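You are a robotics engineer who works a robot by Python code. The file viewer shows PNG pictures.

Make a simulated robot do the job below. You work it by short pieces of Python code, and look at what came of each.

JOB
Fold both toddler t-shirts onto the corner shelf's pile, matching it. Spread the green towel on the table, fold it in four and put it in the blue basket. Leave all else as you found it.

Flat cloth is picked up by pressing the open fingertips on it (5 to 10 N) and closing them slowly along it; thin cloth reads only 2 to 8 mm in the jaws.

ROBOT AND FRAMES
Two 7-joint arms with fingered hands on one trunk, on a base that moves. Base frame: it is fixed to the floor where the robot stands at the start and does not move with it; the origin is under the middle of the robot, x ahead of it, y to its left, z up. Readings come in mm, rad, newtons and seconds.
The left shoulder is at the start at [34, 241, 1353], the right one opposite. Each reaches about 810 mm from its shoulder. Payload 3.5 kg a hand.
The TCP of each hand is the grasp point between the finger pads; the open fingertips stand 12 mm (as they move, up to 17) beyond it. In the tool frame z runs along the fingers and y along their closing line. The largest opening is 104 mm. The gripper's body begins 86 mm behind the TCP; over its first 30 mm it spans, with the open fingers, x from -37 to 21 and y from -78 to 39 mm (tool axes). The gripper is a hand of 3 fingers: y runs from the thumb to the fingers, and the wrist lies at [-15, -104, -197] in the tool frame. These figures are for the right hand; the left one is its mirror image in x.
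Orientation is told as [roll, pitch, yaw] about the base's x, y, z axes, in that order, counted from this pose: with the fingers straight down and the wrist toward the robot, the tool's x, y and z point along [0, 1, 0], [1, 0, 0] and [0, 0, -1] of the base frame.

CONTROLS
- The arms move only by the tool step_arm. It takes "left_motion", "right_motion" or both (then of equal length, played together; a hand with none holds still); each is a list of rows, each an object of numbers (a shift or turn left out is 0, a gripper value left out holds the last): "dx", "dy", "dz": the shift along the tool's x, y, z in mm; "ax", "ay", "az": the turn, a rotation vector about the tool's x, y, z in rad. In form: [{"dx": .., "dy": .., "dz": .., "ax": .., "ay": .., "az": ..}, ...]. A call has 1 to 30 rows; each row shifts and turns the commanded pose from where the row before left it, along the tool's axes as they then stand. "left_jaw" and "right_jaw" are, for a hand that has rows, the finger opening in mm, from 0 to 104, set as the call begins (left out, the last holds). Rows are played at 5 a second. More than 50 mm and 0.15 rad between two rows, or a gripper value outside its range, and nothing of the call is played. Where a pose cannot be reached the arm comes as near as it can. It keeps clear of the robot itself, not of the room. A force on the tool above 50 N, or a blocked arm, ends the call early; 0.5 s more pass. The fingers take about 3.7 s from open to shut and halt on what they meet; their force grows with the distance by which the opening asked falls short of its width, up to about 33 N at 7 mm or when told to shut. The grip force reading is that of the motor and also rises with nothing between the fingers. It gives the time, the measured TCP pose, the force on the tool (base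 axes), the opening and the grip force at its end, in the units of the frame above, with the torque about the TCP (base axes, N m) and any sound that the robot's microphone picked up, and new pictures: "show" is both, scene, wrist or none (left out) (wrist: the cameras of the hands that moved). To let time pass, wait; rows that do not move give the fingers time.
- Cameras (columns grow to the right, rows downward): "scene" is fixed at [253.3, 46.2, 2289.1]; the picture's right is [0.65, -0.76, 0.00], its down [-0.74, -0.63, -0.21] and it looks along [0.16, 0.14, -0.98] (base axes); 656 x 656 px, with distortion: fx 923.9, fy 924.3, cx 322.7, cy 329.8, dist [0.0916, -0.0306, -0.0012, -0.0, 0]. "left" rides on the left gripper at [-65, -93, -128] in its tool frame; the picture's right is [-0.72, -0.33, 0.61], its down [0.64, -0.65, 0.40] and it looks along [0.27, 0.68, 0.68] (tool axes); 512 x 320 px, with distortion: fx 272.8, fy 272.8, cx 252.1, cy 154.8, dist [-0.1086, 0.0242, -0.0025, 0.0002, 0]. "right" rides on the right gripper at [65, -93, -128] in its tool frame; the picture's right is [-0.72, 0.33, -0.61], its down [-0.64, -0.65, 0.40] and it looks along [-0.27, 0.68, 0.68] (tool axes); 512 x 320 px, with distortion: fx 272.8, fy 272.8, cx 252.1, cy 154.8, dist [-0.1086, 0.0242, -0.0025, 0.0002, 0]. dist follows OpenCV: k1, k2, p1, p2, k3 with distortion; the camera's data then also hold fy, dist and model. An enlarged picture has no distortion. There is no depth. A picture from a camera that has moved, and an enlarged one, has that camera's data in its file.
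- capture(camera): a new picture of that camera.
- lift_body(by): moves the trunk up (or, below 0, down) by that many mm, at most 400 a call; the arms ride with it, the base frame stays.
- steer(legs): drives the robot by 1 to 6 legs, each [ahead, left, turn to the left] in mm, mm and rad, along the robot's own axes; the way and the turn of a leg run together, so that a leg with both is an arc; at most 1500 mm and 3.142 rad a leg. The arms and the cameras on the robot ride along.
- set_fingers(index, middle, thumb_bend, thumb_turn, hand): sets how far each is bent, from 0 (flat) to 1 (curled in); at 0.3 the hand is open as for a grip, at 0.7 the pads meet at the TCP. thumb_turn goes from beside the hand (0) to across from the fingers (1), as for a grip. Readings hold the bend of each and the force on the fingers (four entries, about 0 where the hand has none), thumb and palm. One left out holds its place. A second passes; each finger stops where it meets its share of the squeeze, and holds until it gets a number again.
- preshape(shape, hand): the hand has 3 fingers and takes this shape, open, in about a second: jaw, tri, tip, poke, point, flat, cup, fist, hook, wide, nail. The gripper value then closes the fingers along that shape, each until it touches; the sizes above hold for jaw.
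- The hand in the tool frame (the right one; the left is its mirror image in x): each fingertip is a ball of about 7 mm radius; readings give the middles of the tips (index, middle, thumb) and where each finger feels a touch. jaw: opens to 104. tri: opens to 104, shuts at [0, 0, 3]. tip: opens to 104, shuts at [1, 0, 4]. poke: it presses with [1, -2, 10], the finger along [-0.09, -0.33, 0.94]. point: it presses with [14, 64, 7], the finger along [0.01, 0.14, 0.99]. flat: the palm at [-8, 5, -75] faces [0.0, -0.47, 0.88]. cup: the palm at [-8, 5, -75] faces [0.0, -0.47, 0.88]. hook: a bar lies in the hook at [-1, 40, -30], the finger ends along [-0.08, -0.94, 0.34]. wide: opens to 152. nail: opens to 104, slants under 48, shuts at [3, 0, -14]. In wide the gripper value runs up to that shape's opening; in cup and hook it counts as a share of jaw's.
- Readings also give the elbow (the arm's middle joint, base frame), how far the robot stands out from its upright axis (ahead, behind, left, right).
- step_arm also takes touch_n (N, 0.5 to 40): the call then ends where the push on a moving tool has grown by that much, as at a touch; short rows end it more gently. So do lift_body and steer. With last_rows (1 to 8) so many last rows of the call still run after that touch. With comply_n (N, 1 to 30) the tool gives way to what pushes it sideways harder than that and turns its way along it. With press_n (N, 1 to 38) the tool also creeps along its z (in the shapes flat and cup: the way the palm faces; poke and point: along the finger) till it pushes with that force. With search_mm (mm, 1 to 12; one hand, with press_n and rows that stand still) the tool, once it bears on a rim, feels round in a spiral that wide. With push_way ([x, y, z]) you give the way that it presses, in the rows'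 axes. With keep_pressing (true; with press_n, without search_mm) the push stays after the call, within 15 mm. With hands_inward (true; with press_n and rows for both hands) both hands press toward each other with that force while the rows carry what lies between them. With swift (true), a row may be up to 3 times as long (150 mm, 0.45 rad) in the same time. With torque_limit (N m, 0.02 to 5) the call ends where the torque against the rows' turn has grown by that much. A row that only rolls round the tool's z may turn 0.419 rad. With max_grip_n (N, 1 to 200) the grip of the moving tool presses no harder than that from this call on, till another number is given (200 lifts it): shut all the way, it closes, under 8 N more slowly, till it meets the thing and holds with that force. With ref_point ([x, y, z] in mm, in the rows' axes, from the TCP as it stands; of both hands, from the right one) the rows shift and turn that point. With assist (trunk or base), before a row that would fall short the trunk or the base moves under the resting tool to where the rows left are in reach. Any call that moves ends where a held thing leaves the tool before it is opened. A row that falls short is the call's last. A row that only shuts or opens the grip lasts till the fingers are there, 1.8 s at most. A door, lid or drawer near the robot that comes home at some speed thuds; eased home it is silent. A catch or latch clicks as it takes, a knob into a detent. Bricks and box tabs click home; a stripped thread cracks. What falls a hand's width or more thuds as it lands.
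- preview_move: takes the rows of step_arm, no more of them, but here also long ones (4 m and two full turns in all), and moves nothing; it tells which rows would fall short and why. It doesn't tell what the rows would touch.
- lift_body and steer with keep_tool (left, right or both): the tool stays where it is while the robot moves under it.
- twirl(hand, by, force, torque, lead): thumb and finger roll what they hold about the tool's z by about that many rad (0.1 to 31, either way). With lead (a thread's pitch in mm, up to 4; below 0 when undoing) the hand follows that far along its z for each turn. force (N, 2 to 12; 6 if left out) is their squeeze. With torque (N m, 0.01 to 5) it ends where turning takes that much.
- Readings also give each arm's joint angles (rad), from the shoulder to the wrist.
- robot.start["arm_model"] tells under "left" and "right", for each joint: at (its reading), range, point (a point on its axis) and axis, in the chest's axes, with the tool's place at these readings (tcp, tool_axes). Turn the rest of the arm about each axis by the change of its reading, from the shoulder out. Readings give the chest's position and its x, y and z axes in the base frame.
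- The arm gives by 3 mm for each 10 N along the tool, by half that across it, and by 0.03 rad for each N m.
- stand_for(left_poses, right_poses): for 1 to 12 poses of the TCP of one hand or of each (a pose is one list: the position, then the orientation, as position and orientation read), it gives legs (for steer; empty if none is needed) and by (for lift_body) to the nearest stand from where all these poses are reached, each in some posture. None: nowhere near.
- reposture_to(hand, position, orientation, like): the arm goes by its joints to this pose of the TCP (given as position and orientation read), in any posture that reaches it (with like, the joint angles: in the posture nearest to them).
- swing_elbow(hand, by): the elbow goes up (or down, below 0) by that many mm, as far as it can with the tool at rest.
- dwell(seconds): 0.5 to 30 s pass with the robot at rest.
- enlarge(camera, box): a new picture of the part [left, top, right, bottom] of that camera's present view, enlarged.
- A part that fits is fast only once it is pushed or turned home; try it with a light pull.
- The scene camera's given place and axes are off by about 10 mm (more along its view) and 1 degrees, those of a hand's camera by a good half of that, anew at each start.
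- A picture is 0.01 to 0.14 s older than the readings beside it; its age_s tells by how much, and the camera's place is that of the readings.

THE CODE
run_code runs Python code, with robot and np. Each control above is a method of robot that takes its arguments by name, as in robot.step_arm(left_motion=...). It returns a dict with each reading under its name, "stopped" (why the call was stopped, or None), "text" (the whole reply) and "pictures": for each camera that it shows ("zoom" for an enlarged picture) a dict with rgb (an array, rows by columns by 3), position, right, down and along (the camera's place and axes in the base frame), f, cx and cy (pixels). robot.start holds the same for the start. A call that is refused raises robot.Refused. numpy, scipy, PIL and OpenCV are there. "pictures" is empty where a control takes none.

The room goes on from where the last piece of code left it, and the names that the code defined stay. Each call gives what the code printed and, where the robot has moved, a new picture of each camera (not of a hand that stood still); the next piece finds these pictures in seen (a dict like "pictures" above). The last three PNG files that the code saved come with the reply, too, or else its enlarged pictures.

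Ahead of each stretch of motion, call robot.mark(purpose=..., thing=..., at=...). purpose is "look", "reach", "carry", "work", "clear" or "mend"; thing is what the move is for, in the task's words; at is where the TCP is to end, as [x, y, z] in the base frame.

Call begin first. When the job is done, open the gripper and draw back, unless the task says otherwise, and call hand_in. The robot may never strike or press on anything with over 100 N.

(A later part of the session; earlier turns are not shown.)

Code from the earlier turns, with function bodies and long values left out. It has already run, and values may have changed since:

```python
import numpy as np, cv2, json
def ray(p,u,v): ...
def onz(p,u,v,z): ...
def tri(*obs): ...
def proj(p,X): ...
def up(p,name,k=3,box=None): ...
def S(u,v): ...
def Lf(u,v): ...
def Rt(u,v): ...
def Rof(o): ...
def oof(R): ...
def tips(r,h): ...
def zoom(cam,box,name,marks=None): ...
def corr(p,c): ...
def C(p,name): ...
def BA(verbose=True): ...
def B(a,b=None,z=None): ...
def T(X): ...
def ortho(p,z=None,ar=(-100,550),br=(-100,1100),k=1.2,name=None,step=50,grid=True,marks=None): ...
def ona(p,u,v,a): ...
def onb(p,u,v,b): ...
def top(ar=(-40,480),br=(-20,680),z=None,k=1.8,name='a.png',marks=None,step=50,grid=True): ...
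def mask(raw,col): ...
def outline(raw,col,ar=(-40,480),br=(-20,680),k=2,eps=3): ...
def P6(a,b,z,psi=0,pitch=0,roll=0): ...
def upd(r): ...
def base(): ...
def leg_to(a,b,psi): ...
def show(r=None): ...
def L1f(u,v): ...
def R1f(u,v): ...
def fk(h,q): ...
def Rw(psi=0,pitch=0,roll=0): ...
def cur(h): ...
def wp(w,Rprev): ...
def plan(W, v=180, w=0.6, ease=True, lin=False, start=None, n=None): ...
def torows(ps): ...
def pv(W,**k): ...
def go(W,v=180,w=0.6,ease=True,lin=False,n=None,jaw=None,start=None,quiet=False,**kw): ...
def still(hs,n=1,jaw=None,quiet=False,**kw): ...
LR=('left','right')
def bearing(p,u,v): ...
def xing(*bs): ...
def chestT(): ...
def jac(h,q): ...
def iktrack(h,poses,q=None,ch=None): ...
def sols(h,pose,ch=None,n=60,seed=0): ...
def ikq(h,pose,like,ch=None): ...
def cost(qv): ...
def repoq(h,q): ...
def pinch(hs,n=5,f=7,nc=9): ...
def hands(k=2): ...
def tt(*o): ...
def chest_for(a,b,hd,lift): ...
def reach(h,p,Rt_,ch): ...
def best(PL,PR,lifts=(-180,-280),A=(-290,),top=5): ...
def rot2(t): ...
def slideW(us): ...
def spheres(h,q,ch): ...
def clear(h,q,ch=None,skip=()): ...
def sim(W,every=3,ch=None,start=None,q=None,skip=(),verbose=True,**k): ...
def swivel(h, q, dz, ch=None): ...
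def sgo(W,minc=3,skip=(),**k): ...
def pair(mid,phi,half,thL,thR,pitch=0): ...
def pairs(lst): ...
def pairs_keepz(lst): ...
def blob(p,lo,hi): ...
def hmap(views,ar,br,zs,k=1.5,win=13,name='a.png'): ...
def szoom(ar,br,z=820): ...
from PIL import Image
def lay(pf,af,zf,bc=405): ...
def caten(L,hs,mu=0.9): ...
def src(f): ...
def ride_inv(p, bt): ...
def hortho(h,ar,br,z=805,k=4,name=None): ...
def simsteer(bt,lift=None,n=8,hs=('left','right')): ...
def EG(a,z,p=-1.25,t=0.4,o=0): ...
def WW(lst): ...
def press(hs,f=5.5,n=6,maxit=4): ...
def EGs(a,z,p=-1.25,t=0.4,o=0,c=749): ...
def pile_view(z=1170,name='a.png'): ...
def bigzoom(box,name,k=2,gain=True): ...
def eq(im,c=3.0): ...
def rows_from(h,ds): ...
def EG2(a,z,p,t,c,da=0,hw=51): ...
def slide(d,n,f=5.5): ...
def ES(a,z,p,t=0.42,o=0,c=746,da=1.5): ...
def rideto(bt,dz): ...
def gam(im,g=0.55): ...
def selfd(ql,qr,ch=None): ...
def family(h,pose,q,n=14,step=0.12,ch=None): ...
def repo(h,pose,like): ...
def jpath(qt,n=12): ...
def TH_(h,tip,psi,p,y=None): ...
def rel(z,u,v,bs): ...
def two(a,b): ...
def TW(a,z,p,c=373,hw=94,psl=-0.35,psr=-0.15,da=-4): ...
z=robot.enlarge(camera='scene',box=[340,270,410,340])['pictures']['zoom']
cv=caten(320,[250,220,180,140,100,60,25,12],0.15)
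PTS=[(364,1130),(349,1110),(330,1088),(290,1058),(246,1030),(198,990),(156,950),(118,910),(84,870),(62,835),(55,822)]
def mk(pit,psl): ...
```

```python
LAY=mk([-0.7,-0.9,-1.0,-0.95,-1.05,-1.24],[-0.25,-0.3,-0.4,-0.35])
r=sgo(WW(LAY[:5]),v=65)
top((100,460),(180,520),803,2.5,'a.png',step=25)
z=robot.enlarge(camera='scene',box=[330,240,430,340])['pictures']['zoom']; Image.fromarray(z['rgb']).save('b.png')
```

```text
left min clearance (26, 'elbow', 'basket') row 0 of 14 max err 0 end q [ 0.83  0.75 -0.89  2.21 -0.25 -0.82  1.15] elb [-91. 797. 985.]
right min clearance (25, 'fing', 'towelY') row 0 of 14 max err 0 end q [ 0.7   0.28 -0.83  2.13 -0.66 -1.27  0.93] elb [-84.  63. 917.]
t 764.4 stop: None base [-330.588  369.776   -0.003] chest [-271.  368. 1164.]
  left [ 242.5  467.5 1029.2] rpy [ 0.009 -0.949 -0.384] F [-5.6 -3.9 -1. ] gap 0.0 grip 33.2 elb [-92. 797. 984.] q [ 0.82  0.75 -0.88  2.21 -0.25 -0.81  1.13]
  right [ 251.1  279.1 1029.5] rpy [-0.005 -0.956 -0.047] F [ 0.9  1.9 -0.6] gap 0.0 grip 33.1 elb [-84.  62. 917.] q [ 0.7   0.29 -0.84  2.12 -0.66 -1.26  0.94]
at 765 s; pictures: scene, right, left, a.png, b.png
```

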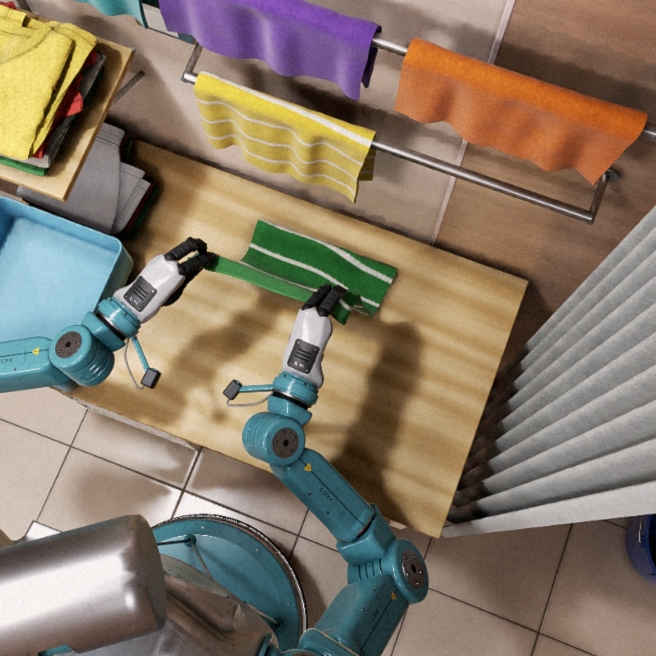

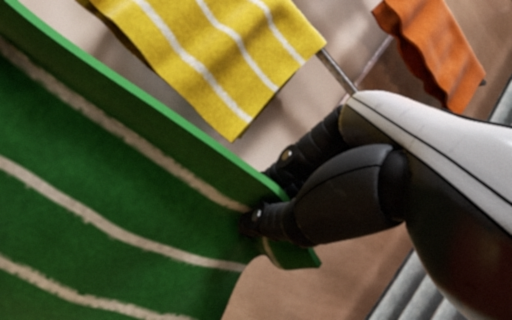

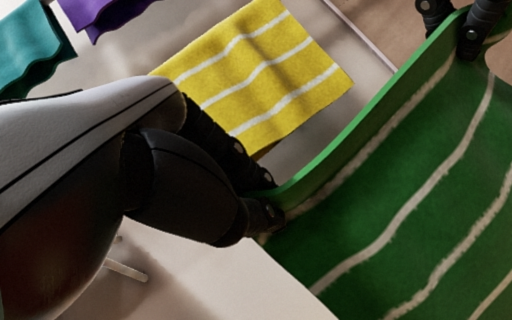

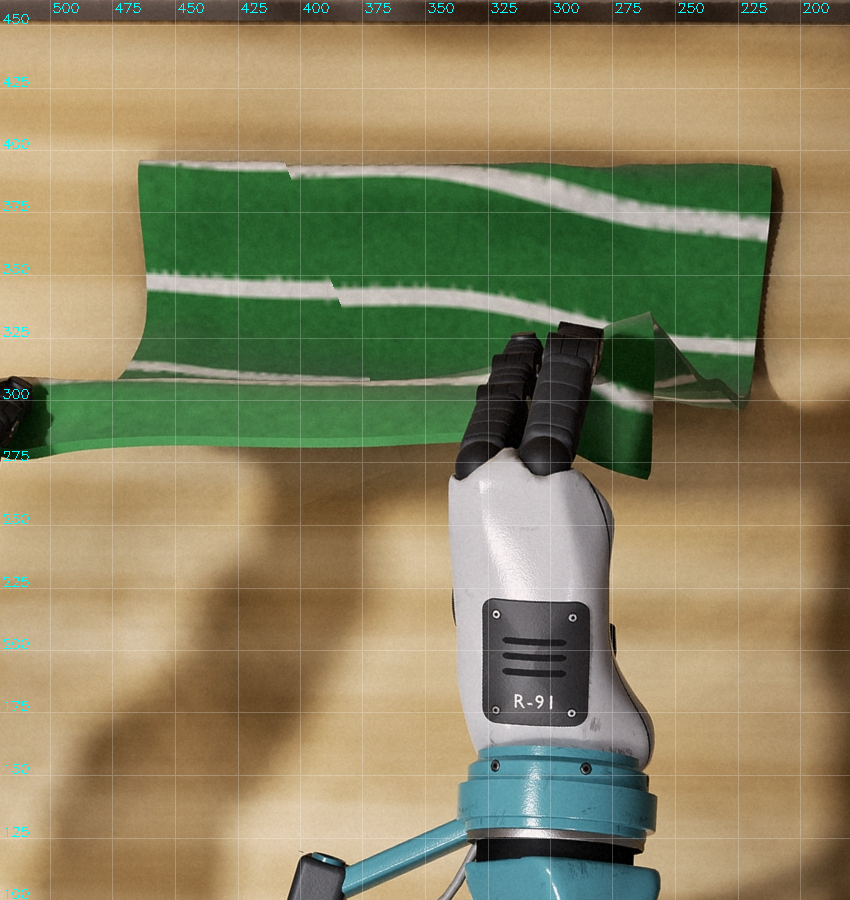

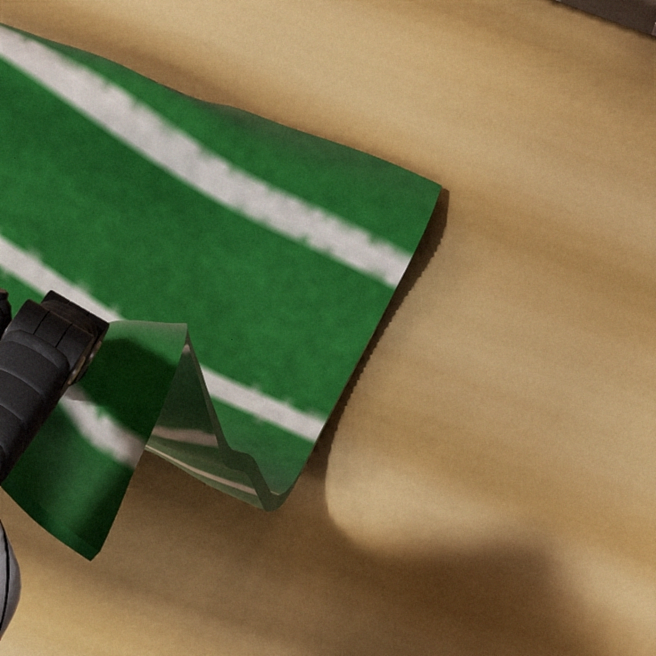

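```python
PTS=[(196,990),(152,950),(112,910),(77,870),(54,836),(46,824)]
LAY=mk([-0.7,-0.9,-1.0,-0.95,-1.05,-1.24],[-0.25,-0.3,-0.4,-0.35])
r=sgo(WW(LAY),v=90)
top((-40,460),(160,560),803,2,'a.png',step=25)
hands()
```

```text
left min clearance (44, 'fore', 'basket') row 2 of 18 max err 0 end q [ 0.02  0.72 -1.02  2.33 -1.04 -0.96  1.34] elb [-270.  788.  918.]
right min clearance (64, 'hand', 'table') row 18 of 18 max err 0 end q [ 0.11  0.62 -1.12  2.29 -1.06 -1.12  1.32] elb [-254.  -27.  900.]
t 768.9 stop: None base [-330.588  369.776   -0.003] chest [-271.  368. 1164.]
  left [ 42.  466.4 823.9] rpy [ 0.002 -0.71  -0.251] F [-3.2 -3.1 -1.4] gap 0.0 grip 32.6 elb [-267.  790.  918.] q [ 0.04  0.72 -1.04  2.33 -1.04 -0.97  1.35]
  right [ 49.6 280.  823.5] rpy [ 0.002 -0.71   0.145] F [-0.2  2.1  0.1] gap 0.0 grip 32.8 elb [-255.  -26.  899.] q [ 0.11  0.62 -1.12  2.28 -1.06 -1.12  1.33]
at 769 s; pictures: scene, right, left, a.png, h.png
```

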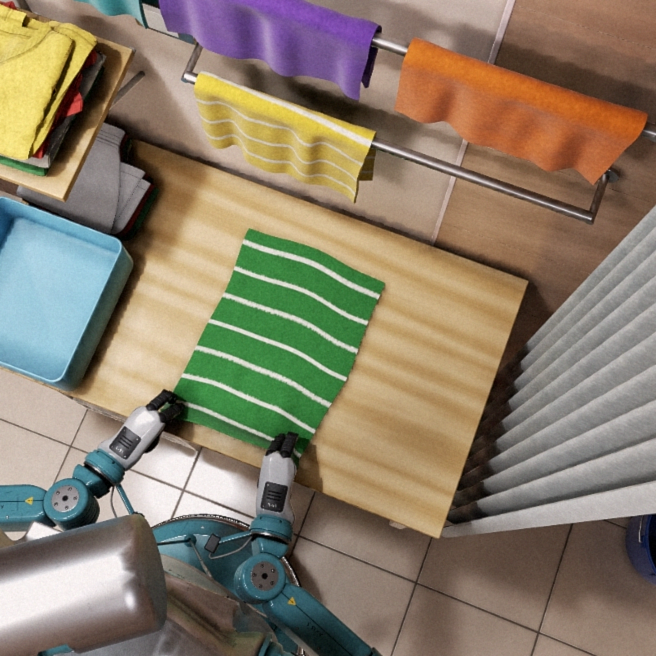

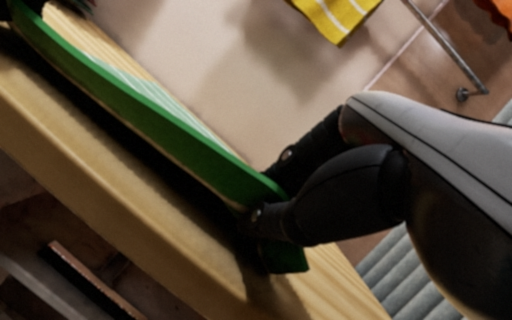

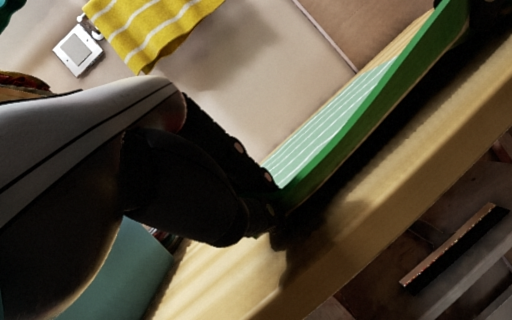

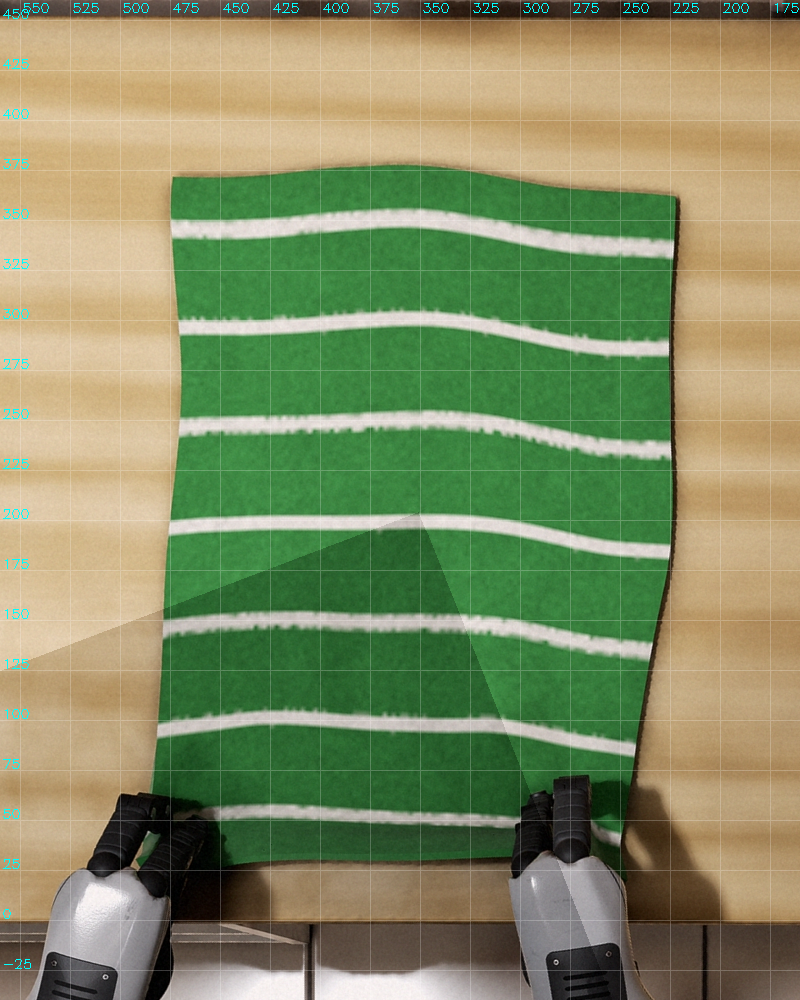

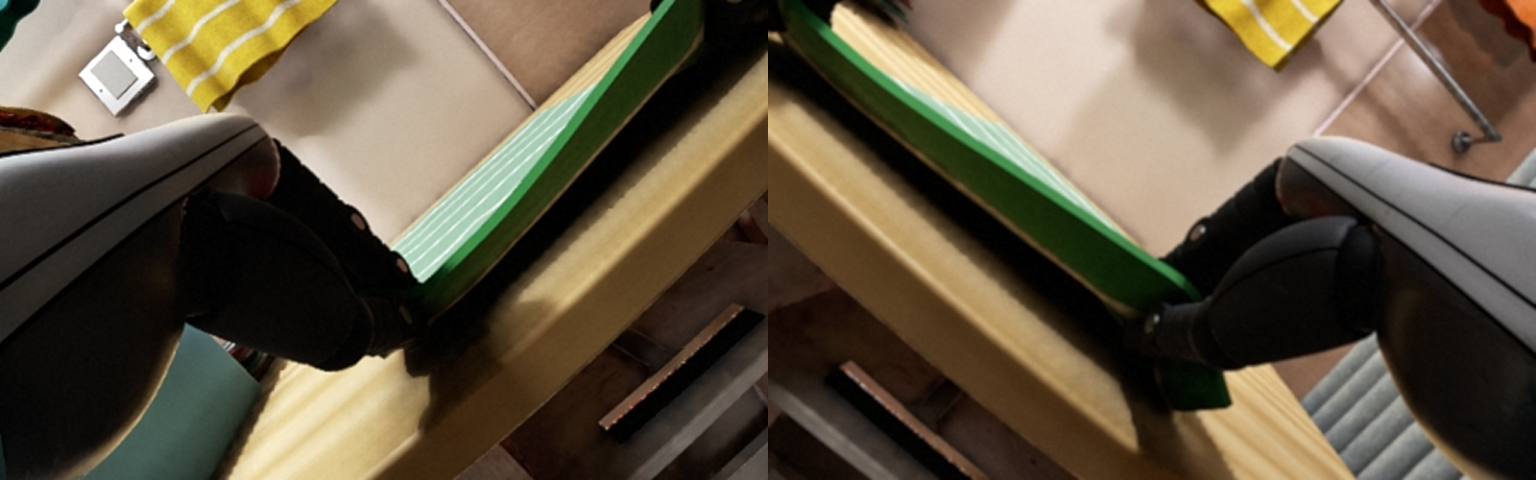

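```python
r=sgo({'left':[(42,455,823,-0.25,-0.72,0)],'right':[(50,266,823,0.15,-0.72,0)]},v=40,quiet=True)
robot.mark(purpose='clear',thing='green towel',at=list(B(0,455,850)))
r=sgo({'left':[(45,455,831,-0.25,-0.72,0)],'right':[(53,266,831,0.15,-0.72,0)]},n=5,ease=False,jaw=26,quiet=True)
res=sim({'left':[(12,462,832,-0.27,-0.75,0),(-8,466,840,-0.28,-0.8,0)],'right':[(15,262,832,0.17,-0.75,0),(-8,258,840,0.2,-0.8,0)]},verbose=False)
r=sgo({'left':[(18,462,831,-0.27,-0.75,0),(0,466,836,-0.28,-0.8,0)],'right':[(20,262,831,0.17,-0.75,0),(0,258,836,0.2,-0.8,0)]},v=70)
top((-40,460),(160,560),803,2,'a.png',step=25)
hands()
```

```text
left min clearance (52, 'thumb', 'unit') row 0 of 3 max err 0 end q [ 0.04  0.68 -1.05  2.31 -1.07 -0.97  1.34] elb [-267.  778.  910.]
right min clearance (63, 'hand', 'table') row 1 of 3 max err 0 end q [ 0.1   0.67 -1.11  2.3  -1.07 -1.1   1.37] elb [-256.  -41.  908.]
left min clearance (55, 'thumb', 'unit') row 0 of 5 max err 0 end q [ 0.05  0.68 -1.05  2.33 -1.03 -0.98  1.3 ] elb [-264.  778.  910.]
right min clearance (63, 'hand', 'table') row 0 of 5 max err 0 end q [ 0.11  0.67 -1.1   2.32 -1.05 -1.11  1.34] elb [-254.  -40.  908.]
left min clearance (59, 'thumb', 'unit') row 0 of 3 max err 0 end q [-0.12  0.78 -1.09  2.38 -1.36 -0.97  1.49] elb [-302.  802.  933.]
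right min clearance (70, 'hand', 'table') row 0 of 3 max err 0 end q [-0.05  0.78 -1.18  2.38 -1.37 -1.1   1.51] elb [-292.  -67.  931.]
left min clearance (59, 'thumb', 'unit') row 0 of 5 max err 0 end q [-0.09  0.77 -1.08  2.36 -1.34 -0.95  1.5 ] elb [-297.  801.  931.]
right min clearance (70, 'hand', 'table') row 0 of 5 max err 0 end q [-0.03  0.78 -1.17  2.36 -1.35 -1.09  1.51] elb [-288.  -66.  929.]
t 772.9 stop: None base [-330.588  369.776   -0.003] chest [-271.  368. 1164.]
  left [ -0.7 465.1 835.7] rpy [ 0.002 -0.799 -0.281] F [-4.6 -2.3 -1.6] gap 28.2 grip 0.1 elb [-299.  800.  931.] q [-0.1   0.77 -1.08  2.36 -1.34 -0.95  1.49]
  right [ -0.5 257.8 835.9] rpy [ 0.007 -0.801  0.199] F [ 0.8  0.6 -0.5] gap 27.6 grip 0.0 elb [-286.  -67.  931.] q [-0.02  0.78 -1.18  2.35 -1.35 -1.09  1.53]
at 773 s; pictures: scene, right, left, a.png, h.png
```

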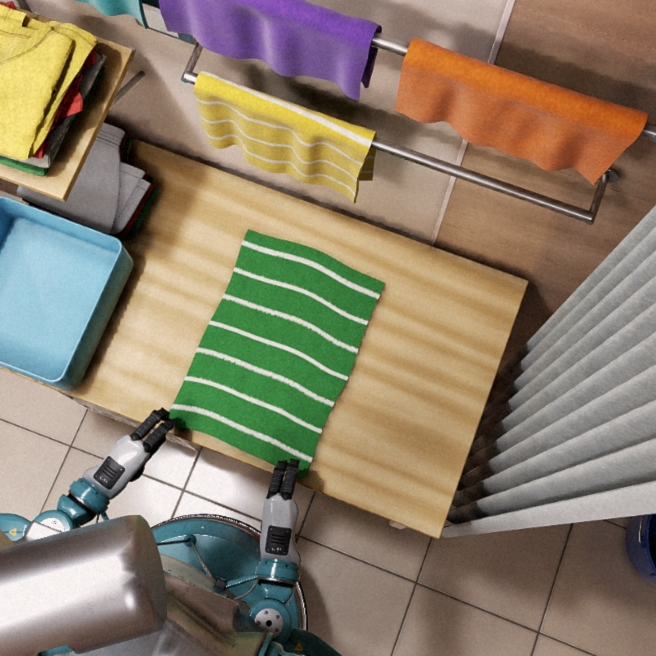

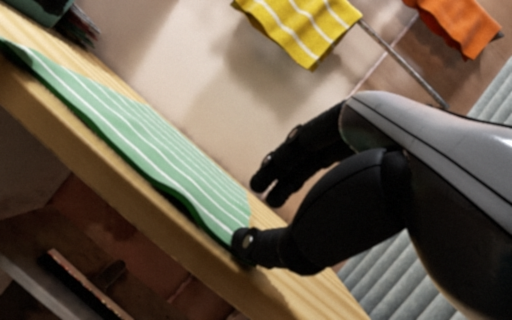

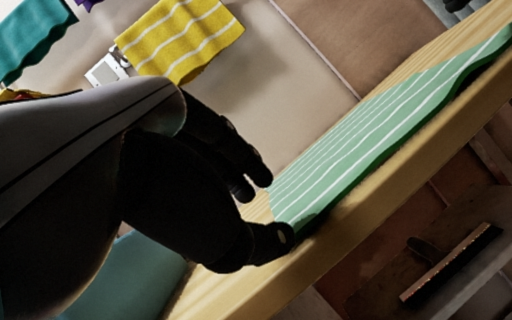

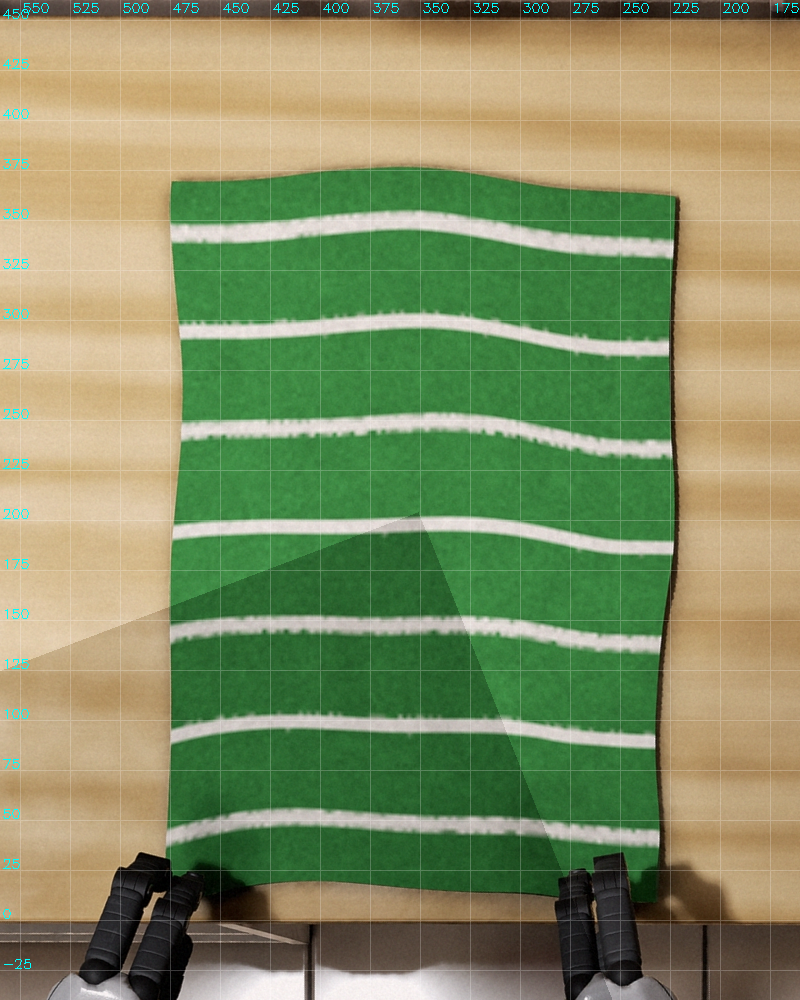

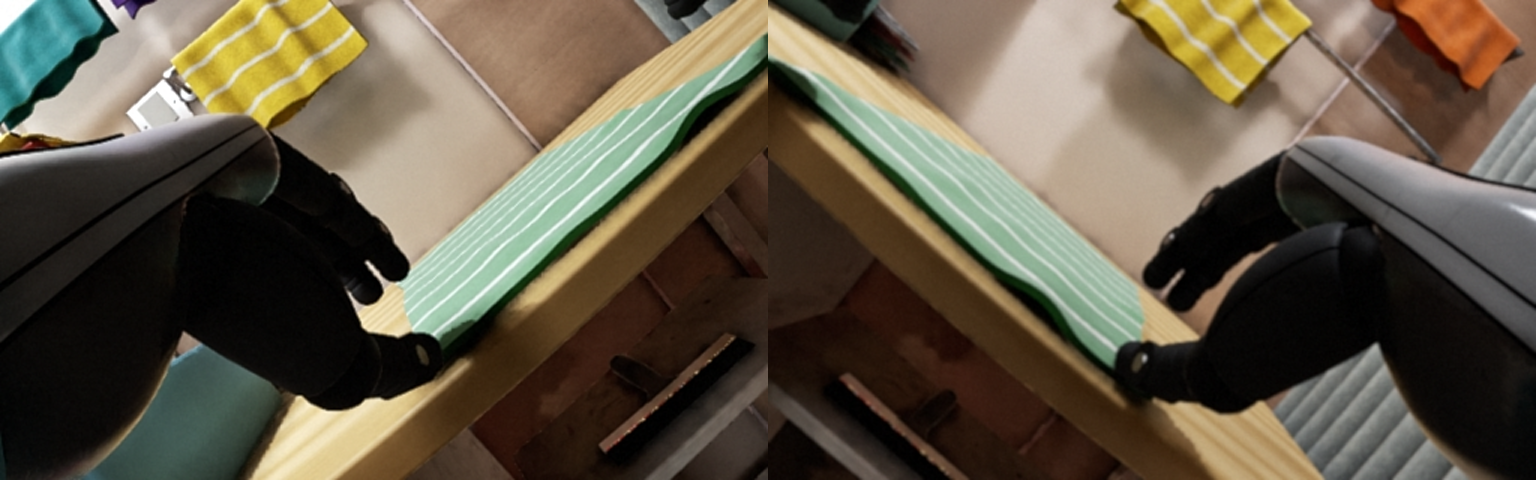

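```python
W={'left':[(20,468,880,-0.28,-0.7,0),(170,466,905,-0.25,-0.35,0),(330,461,865,-0.2,-0.05,0),(351,459,830,-0.2,0,0),(351,459,810,-0.2,0,0)],'right':[(20,255,880,0.2,-0.7,0),(170,245,905,0.2,-0.35,0),(325,238,865,0.2,-0.05,0),(345,237,830,0.2,0,0),(345,237,810,0.2,0,0)]}
res=sim(W,every=3)
r=pv(W)
```

```text
left min clearance (-5, 'elbow', 'basket') row 10 of 13 max err 32 end q [ 1.02  0.02 -0.51  0.99  0.25 -1.13  0.24] elb [ -7. 599. 981.]
   0 [ -1. 465. 836.] elb [-299.  799.  931.] q [-0.1   0.77 -1.08  2.36 -1.34 -0.95  1.5 ] err 0 0.0 (82, 'thumb', 'unit')
   3 [ 50. 468. 891.] elb [-303.  728.  887.] q [-0.11  0.46 -0.7   2.45 -0.62 -0.88  0.76] err 32 0.04 (92, 'thumb', 'unit')
   6 [164. 466. 905.] elb [-151.  682.  884.] q [ 0.42  0.3  -0.54  2.29  0.02 -1.41  0.44] err 0 0.0 (36, 'fore', 'basket')
   9 [276. 463. 889.] elb [-57. 643. 931.] q [ 0.78  0.16 -0.5   1.72  0.19 -1.41  0.35] err 0 0.0 (-2, 'elbow', 'basket')
   12 [351. 459. 828.] elb [ -4. 600. 985.] q [ 1.03  0.02 -0.51  1.03  0.25 -1.18  0.24] err 0 0.0 (24, 'elbow', 'basket')
   13 [351. 459. 810.] elb [ -7. 599. 981.] q [ 1.02  0.02 -0.51  0.99  0.25 -1.13  0.24] err 0 0.0 (21, 'elbow', 'basket')
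right min clearance (22, 'elbow', 'curtain') row 10 of 13 max err 33 end q [ 1.14  0.28 -0.94  1.08  0.6  -1.04  0.45] elb [   1.   65. 1008.]
   0 [ -0. 258. 836.] elb [-286.  -67.  931.] q [-0.02  0.79 -1.18  2.35 -1.35 -1.09  1.53] err 0 0.0 (91, 'hand', 'table')
   3 [ 50. 252. 891.] elb [-213.  -52.  920.] q [ 0.28  0.72 -1.13  2.45 -0.77 -1.22  1.2 ] err 33 0.04 (105, 'hand', 'table')
   6 [165. 245. 905.] elb [-103.  -46.  962.] q [ 0.74  0.68 -0.91  2.31  0.11 -1.38  0.95] err 0 0.0 (68, 'fore', 'curtain')
   9 [273. 240. 889.] elb [-37.  -2. 992.] q [ 1.01  0.51 -0.89  1.76  0.45 -1.27  0.72] err 0 0.0 (23, 'elbow', 'curtain')
   12 [345. 237. 828.] elb [   4.   61. 1013.] q [ 1.16  0.29 -0.93  1.12  0.61 -1.09  0.46] err 0 0.0 (48, 'elbow', 'curtain')
   13 [345. 237. 810.] elb [   1.   65. 1008.] q [ 1.14  0.28 -0.94  1.08  0.6  -1.04  0.45] err 0 0.0 (51, 'fing', 'wall')
13 rows: left hand would fall short: row 2, 3, 4, 5 (row 2: joint 4 at its end (1 is at the shoulder); short by 16.0 mm and 0.035 rad; another posture of the arm reaches the last pose; with assist the robot looks for a place from which the rows are in reach)
right hand would fall short: row 2, 3, 4, 5 (row 2: the arm would meet the robot's body; short by 22.0 mm and 0.052 rad; another posture of the arm reaches the last pose; with assist the robot looks for a place from which the rows are in reach)
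left fingertips at the last pose, as now bent (base frame): [[578.0, 482.0, 806.0], [575.0, 499.0, 806.0], [536.0, 482.0, 807.0]]
right fingertips at the last pose, as now bent (base frame): [[638.0, 287.0, 805.0], [647.0, 272.0, 805.0], [606.0, 261.0, 806.0]]
at 773 s; pictures: scene
```

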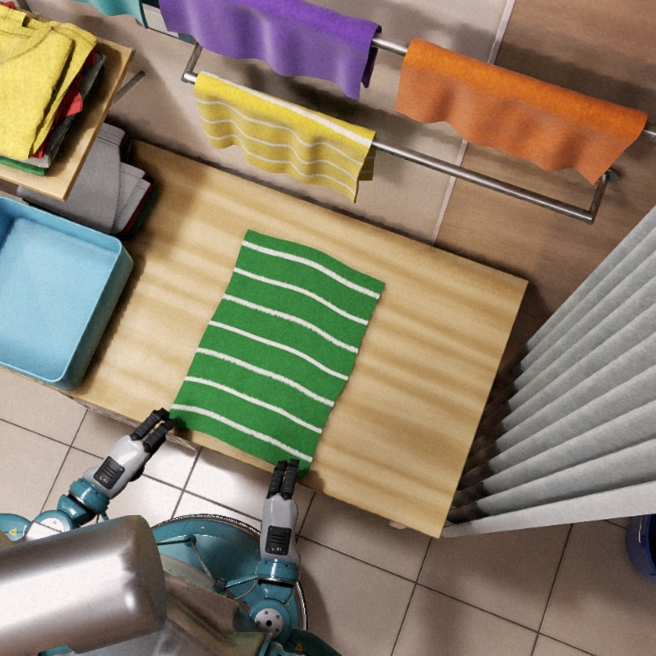

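```python
b0=base()
for up in (55,70):
    ch=chest_for(*b0,1164+up-1354); st={h:(cur(h)[0]+[0,0,up],cur(h)[1]) for h in LR}
    W={'left':[(170,466,900,-0.35,-0.45,0),(330,461,865,-0.3,-0.05,0),(351,459,830,-0.3,0,0),(351,459,810,-0.3,0,0)],'right':[(170,245,900,0.2,-0.45,0),(325,238,865,0.2,-0.05,0),(345,237,830,0.2,0,0),(345,237,810,0.2,0,0)]}
    res=sim(W,verbose=False,ch=ch,start=st); q={h:res[h][0][-1][0] for h in LR}; st={h:res[h][2][-1] for h in LR}
    print([c[0] for c in res['left'][1]],[c[0] for c in res['right'][1]])
    W={'left':[(325,459,880,-0.3,-0.1,0),(200,460,945,-0.3,-0.4,0),(90,461,895,-0.3,-0.55,0),(45,461,822,-0.3,-0.6,0)],'right':[(320,237,880,0.2,-0.1,0),(195,240,945,0.2,-0.4,0),(85,243,895,0.2,-0.55,0),(42,245,822,0.2,-0.6,0)]}
    res=sim(W,verbose=False,ch=ch,start=st,q=q)
    print([c[0] for c in res['left'][1]],[c[0] for c in res['right'][1]])
```

```text
left min clearance (46, 'fing', 'wall') row 11 of 12 max err 0 end q [ 1.17  0.08 -1.06  0.62  0.75 -0.75  0.25] elb [   4.  607. 1075.]
right min clearance (38, 'elbow', 'curtain') row 9 of 12 max err 0 end q [ 1.11  0.2  -1.03  0.8   0.66 -0.82  0.39] elb [  -6.   93. 1063.]
[125, 121, 107, 94, 88, 74, 64, 67, 78, 80, 65, 46, 46] [139, 136, 136, 138, 134, 102, 74, 55, 46, 38, 48, 51, 51]
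left min clearance (46, 'fing', 'wall') row 0 of 13 max err 0 end q [ 0.21  0.74 -1.2   2.16 -0.91 -0.96  1.45] elb [-233.  793.  977.]
right min clearance (33, 'elbow', 'curtain') row 4 of 13 max err 0 end q [ 0.17  0.78 -1.18  2.18 -0.95 -1.03  1.51] elb [-246.  -65.  985.]
[46, 51, 66, 71, 83, 89, 89, 86, 85, 92, 103, 96, 71, 55] [51, 56, 45, 34, 33, 41, 48, 66, 90, 121, 142, 119, 86, 69]
left min clearance (46, 'fing', 'wall') row 11 of 12 max err 0 end q [ 1.18  0.   -1.08  0.44  0.83 -0.66  0.15] elb [   3.  585. 1097.]
right min clearance (42, 'elbow', 'curtain') row 9 of 12 max err 0 end q [ 1.12  0.16 -1.06  0.68  0.7  -0.75  0.36] elb [  -7.  106. 1081.]
[137, 130, 110, 97, 94, 83, 73, 76, 88, 80, 65, 46, 46] [153, 148, 144, 143, 137, 105, 77, 57, 50, 42, 54, 51, 51]
left min clearance (46, 'fing', 'wall') row 0 of 13 max err 0 end q [ 0.23  0.73 -1.24  2.09 -0.94 -0.95  1.51] elb [-230.  790.  991.]
right min clearance (36, 'elbow', 'curtain') row 4 of 13 max err 0 end q [ 0.18  0.77 -1.2   2.12 -0.97 -1.02  1.56] elb [-245.  -62.  997.]
[46, 51, 66, 71, 83, 96, 104, 98, 96, 101, 103, 96, 71, 55] [51, 56, 50, 37, 36, 41, 50, 68, 93, 123, 142, 119, 86, 69]
at 773 s; pictures: none, as the robot has not moved
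```

```python
robot.mark(purpose='reach',thing='green towel',at=list(B(351,459,812)))
r=upd(robot.lift_body(by=50)); show()
r=sgo({'left':[(170,466,895,-0.33,-0.45,0),(330,461,860,-0.3,-0.05,0),(351,459,826,-0.3,0,0)],'right':[(170,250,895,0.08,-0.45,0),(325,240,860,0.08,-0.05,0),(345,238,826,0.1,0,0)]},jaw=20)
hortho('left',(310,400),(410,510),803,6,'a.png'); hortho('right',(310,400),(190,290),803,6,'b.png')
for h in LR: print(h,np.array([T(x) for x in tips(r,h)]).round(0))
top((-40,460),(160,560),803,2,'c.png',step=25)
```

```text
t 774.2 stop: None base [-330.588  369.776   -0.003] chest [-286.  368. 1213.]
  left [  0.1 465.8 885.6] rpy [ 0.003 -0.798 -0.282] F [-4.9 -1.9 -1.7] gap 28.2 grip 0.0 elb [-404.  732.  971.] q [-0.48  0.48 -0.62  2.35 -1.28 -0.51  1.28]
  right [  0.6 257.4 885.6] rpy [-0.004 -0.799  0.205] F [-0.1 -0.2 -0.4] gap 27.6 grip 0.0 elb [-391.  -10.  971.] q [-0.43  0.53 -0.7   2.34 -1.35 -0.66  1.37]
left min clearance (40, 'fore', 'basket') row 7 of 12 max err 0 end q [ 1.11  0.07 -0.81  0.72  0.57 -0.88  0.19] elb [  -2.  607. 1060.]
right min clearance (51, 'fing', 'wall') row 12 of 12 max err 0 end q [ 0.99  0.08 -0.59  0.88  0.28 -1.01  0.34] elb [ -21.  120. 1033.]
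t 777.1 stop: None base [-330.683  369.809   -0.003] chest [-287.  368. 1214.]
  left [350.6 459.6 826.2] rpy [-0.005 -0.004 -0.298] F [-0.5  1.   0.6] gap 19.9 grip 0.1 elb [  -4.  607. 1060.] q [ 1.1   0.07 -0.79  0.72  0.56 -0.88  0.18]
  right [343.3 238.7 826.5] rpy [0.004 0.    0.098] F [ 0.5 -0.2 -1.1] gap 19.8 grip 0.1 elb [ -23.  120. 1033.] q [ 0.98  0.08 -0.58  0.89  0.28 -1.01  0.34]
left [[365. 449. 821.]
 [370. 465. 822.]
 [333. 465. 823.]]
right [[360. 246. 823.]
 [361. 229. 823.]
 [325. 237. 824.]]
at 777 s; pictures: scene, right, left, a.png, b.png, c.png
```

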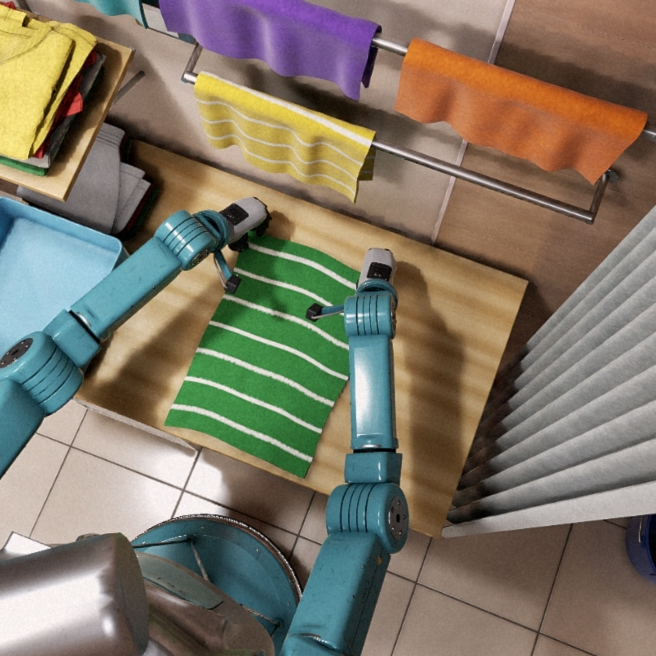

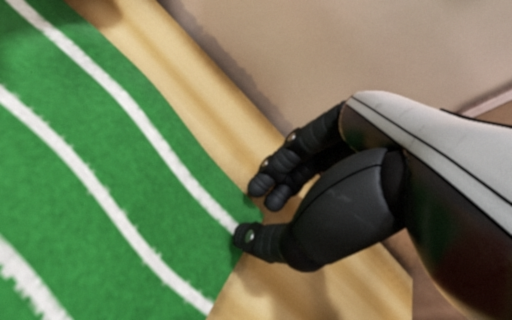

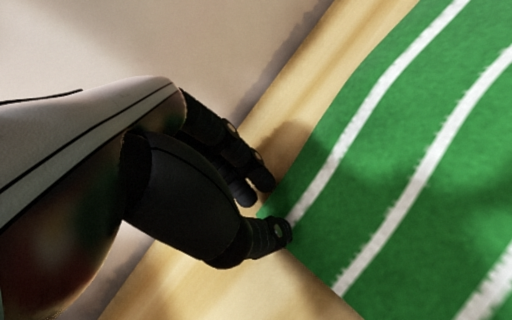

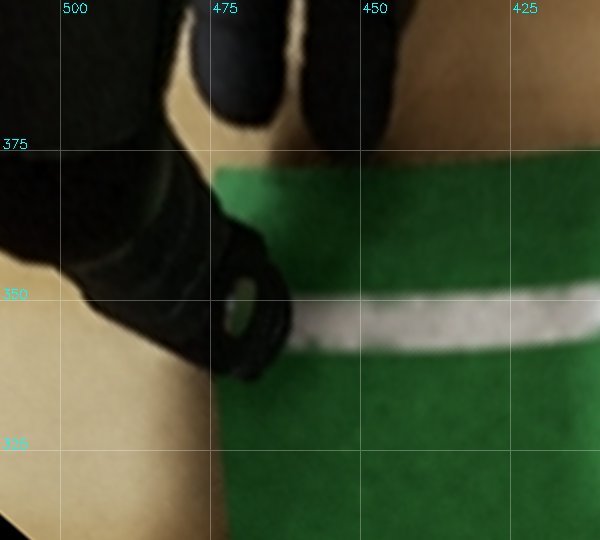

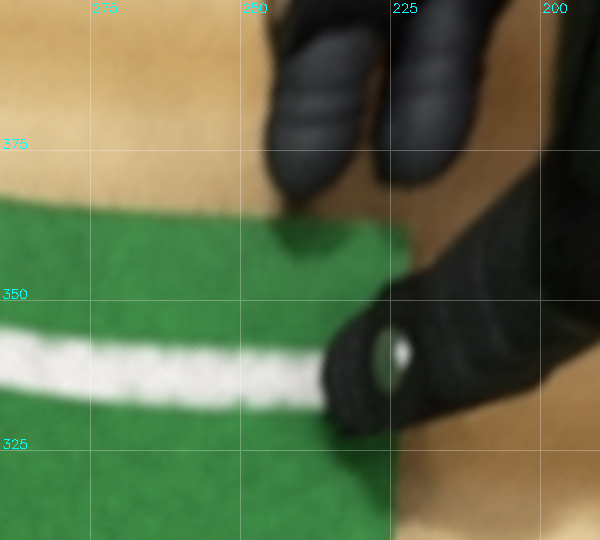

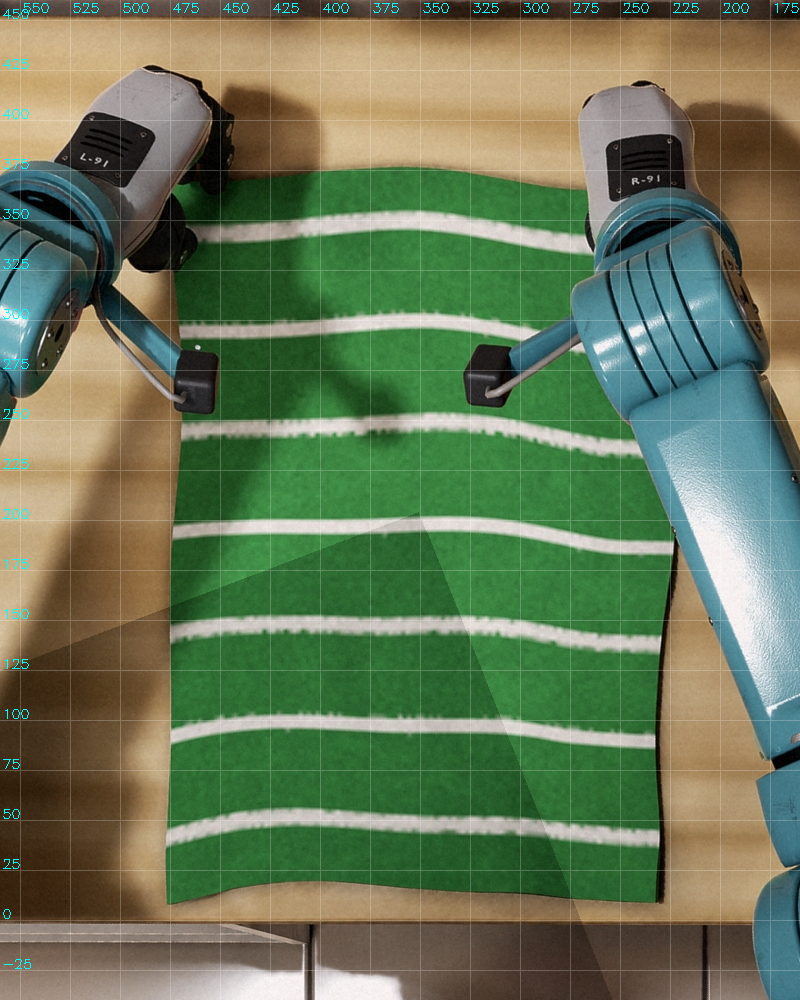

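```python
r=sgo({'left':[(351,458,818,-0.3,0,0)],'right':[(344,239,818,0.1,0,0)]},n=2,quiet=True)
r=pinch(LR,n=4,nc=8)
hands()
```

```text
left min clearance (46, 'fing', 'wall') row 0 of 2 max err 0 end q [ 1.11  0.05 -0.8   0.67  0.56 -0.85  0.16] elb [  -3.  601. 1061.]
right min clearance (52, 'fing', 'wall') row 1 of 2 max err 0 end q [ 0.99  0.07 -0.59  0.85  0.27 -0.98  0.34] elb [ -23.  123. 1033.]
pressed [(814.3, 4.6), (812.9, 6.6)]
t 782.4 stop: None base [-330.588  369.776   -0.003] chest [-288.  368. 1214.]
  left [351.2 457.2 812.4] rpy [ 0.002 -0.004 -0.3  ] F [0.3 1.5 5.2] gap 0.0 grip 32.6 elb [  -2.  594. 1062.] q [ 1.11  0.03 -0.79  0.62  0.56 -0.82  0.15]
  right [345.1 239.8 811. ] rpy [ 0.002 -0.002  0.1  ] F [-3.3 -0.4  8.5] gap 0.0 grip 32.6 elb [ -21.  127. 1035.] q [ 0.99  0.05 -0.59  0.79  0.27 -0.94  0.33]
left [[-6.5, -2.0, 1.3], [10.7, 0.3, 2.2], [1.4, -1.2, 2.3]]
right [[6.1, -5.3, 1.2], [-10.8, -3.3, 1.1], [-3.5, -4.3, -0.2]]
at 782 s; pictures: scene, right, left, h.png
```

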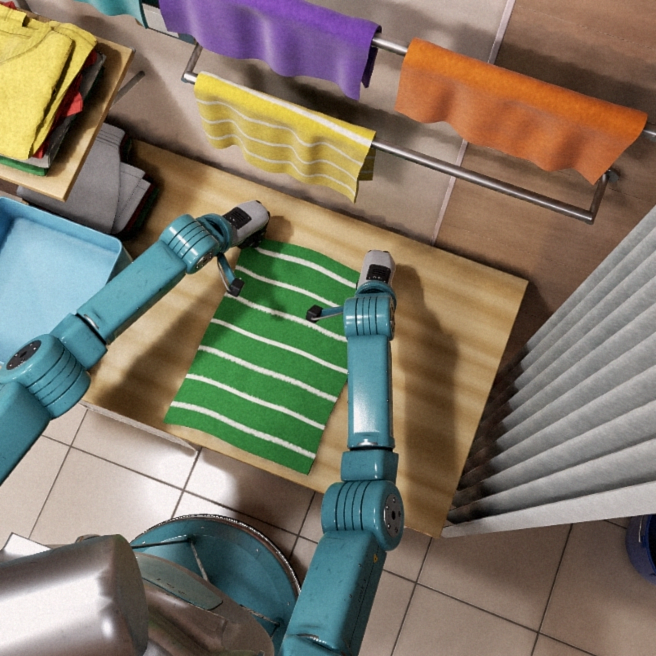

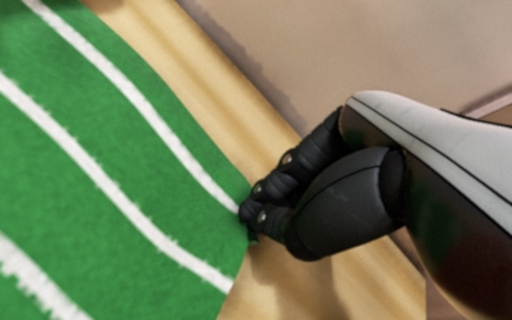

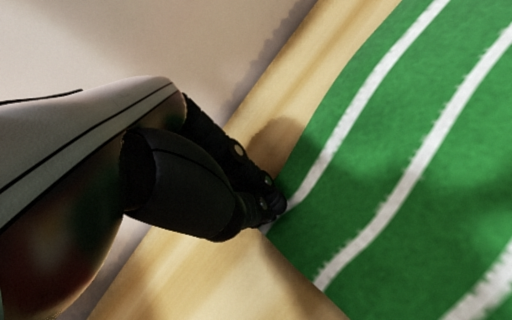

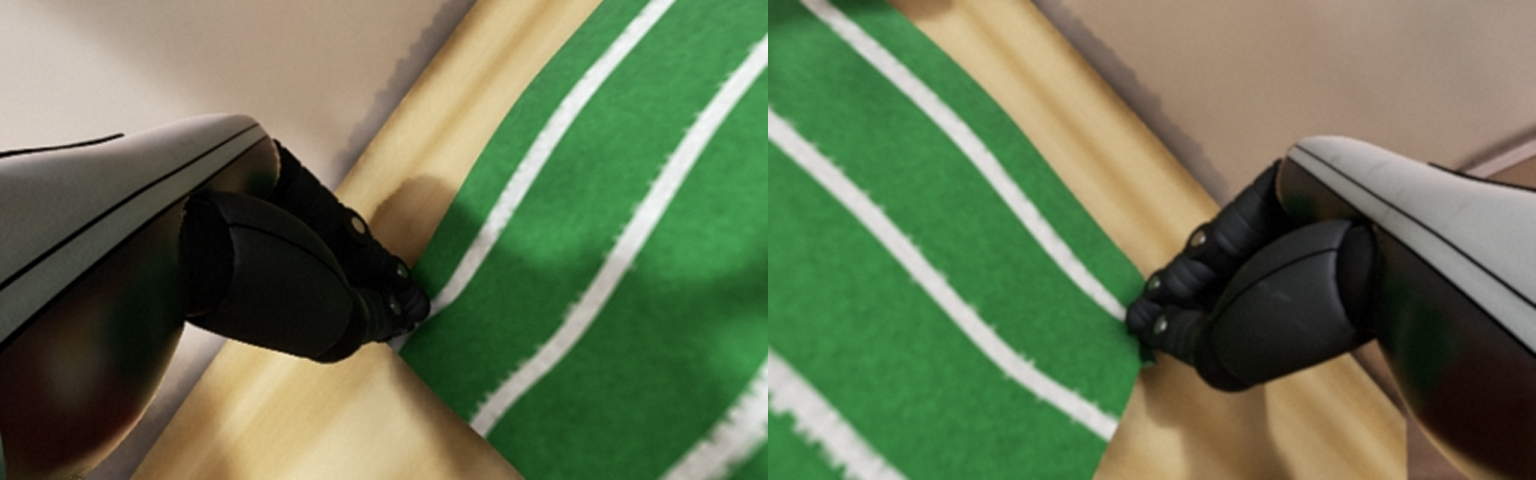

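```python
robot.mark(purpose='work',thing='green towel',at=list(B(45,461,822)))
r=sgo({'left':[(348,457,846,-0.3,-0.03,0)],'right':[(342,239,846,0.1,-0.03,0)]},v=70)
print(r['left_fingertips'],r['right_fingertips'])
hands()
```

```text
left min clearance (46, 'fing', 'wall') row 0 of 4 max err 0 end q [ 1.08  0.1  -0.79  0.85  0.53 -0.93  0.23] elb [  -8.  618. 1055.]
right min clearance (51, 'fing', 'wall') row 0 of 4 max err 0 end q [ 0.97  0.1  -0.58  0.99  0.26 -1.06  0.36] elb [ -27.  113. 1029.]
t 783.5 stop: stopped in row 4 (right hand): the held thing left the tool; the commanded pose is now the measured one base [-330.588  369.776   -0.003] chest [-287.  368. 1214.]
  left [348.4 458.2 838.6] rpy [-0.    -0.021 -0.296] F [-0.7  0.5  0.1] gap 0.0 grip 30.8 elb [  -7.  616. 1054.] q [ 1.08  0.09 -0.79  0.83  0.53 -0.92  0.22]
  right [341.7 238.5 837.3] rpy [-0.002 -0.021  0.1  ] F [ 1.   0.4 -1. ] gap 0.0 grip 33.4 elb [ -27.  115. 1028.] q [ 0.96  0.09 -0.58  0.96  0.26 -1.05  0.35]
[[-6.9, 2.2, 3.7], [10.7, 2.8, 3.3], [1.7, -3.0, 2.1]] [[6.0, -4.5, 2.4], [-9.5, -1.5, 3.1], [-1.4, -4.6, 0.1]]
at 784 s; pictures: scene, right, left, h.png
```

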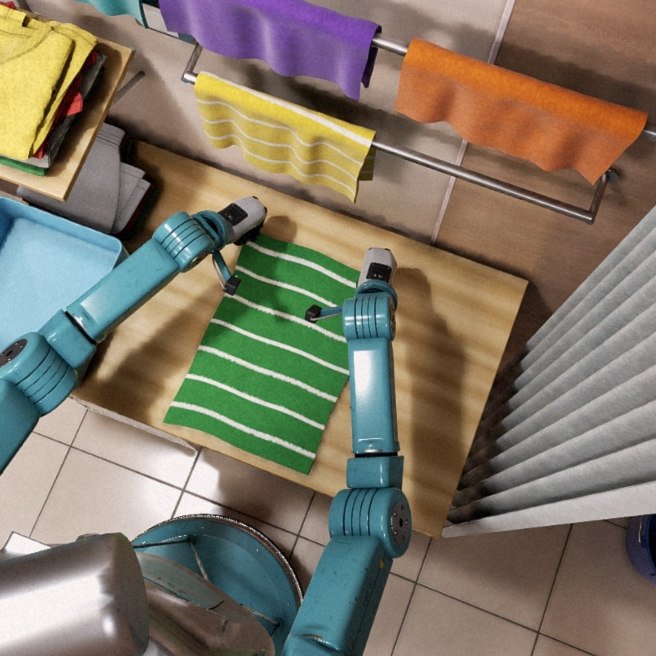

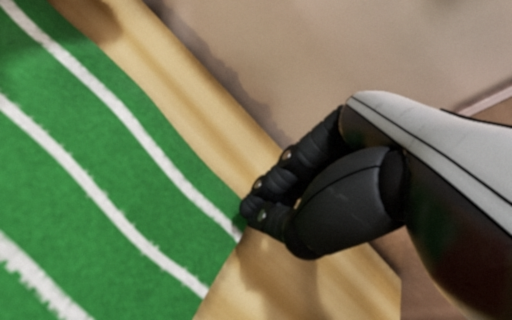

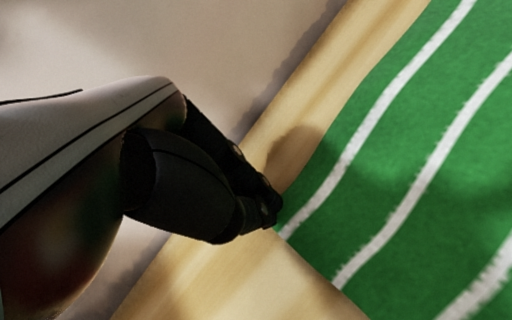

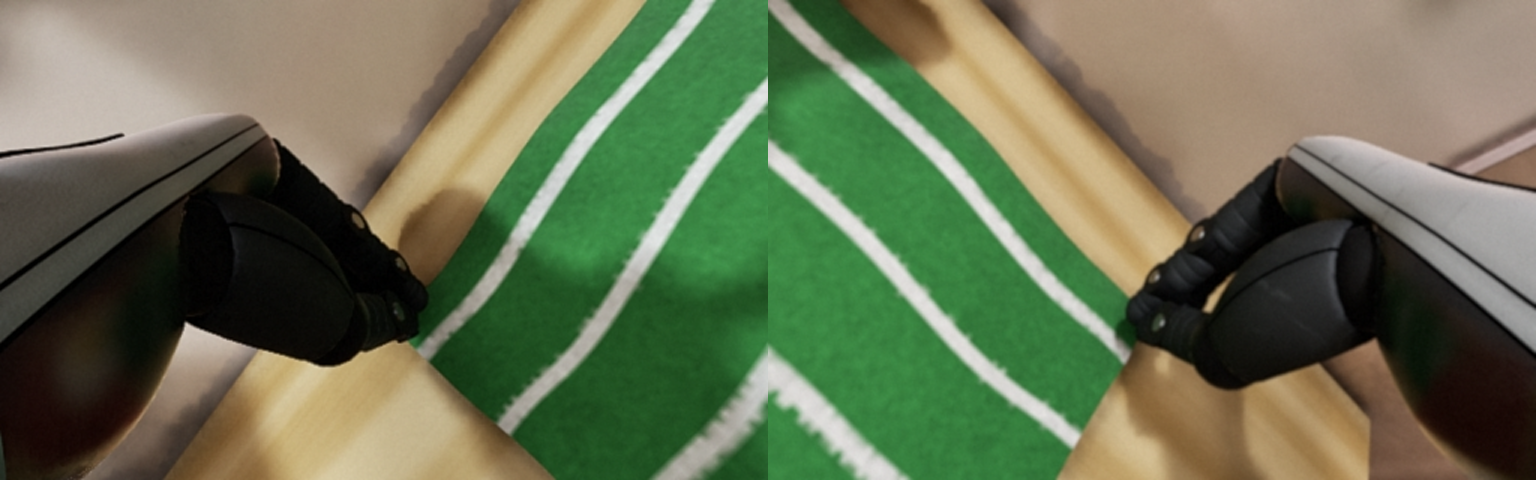

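```python
hortho('left',(300,400),(400,510),803,6,'a.png'); hortho('right',(300,400),(190,300),803,6,'b.png')
top((-40,460),(160,560),803,2,'c.png',step=25)
```

```text
at 785 s; pictures: a.png, b.png, c.png
```

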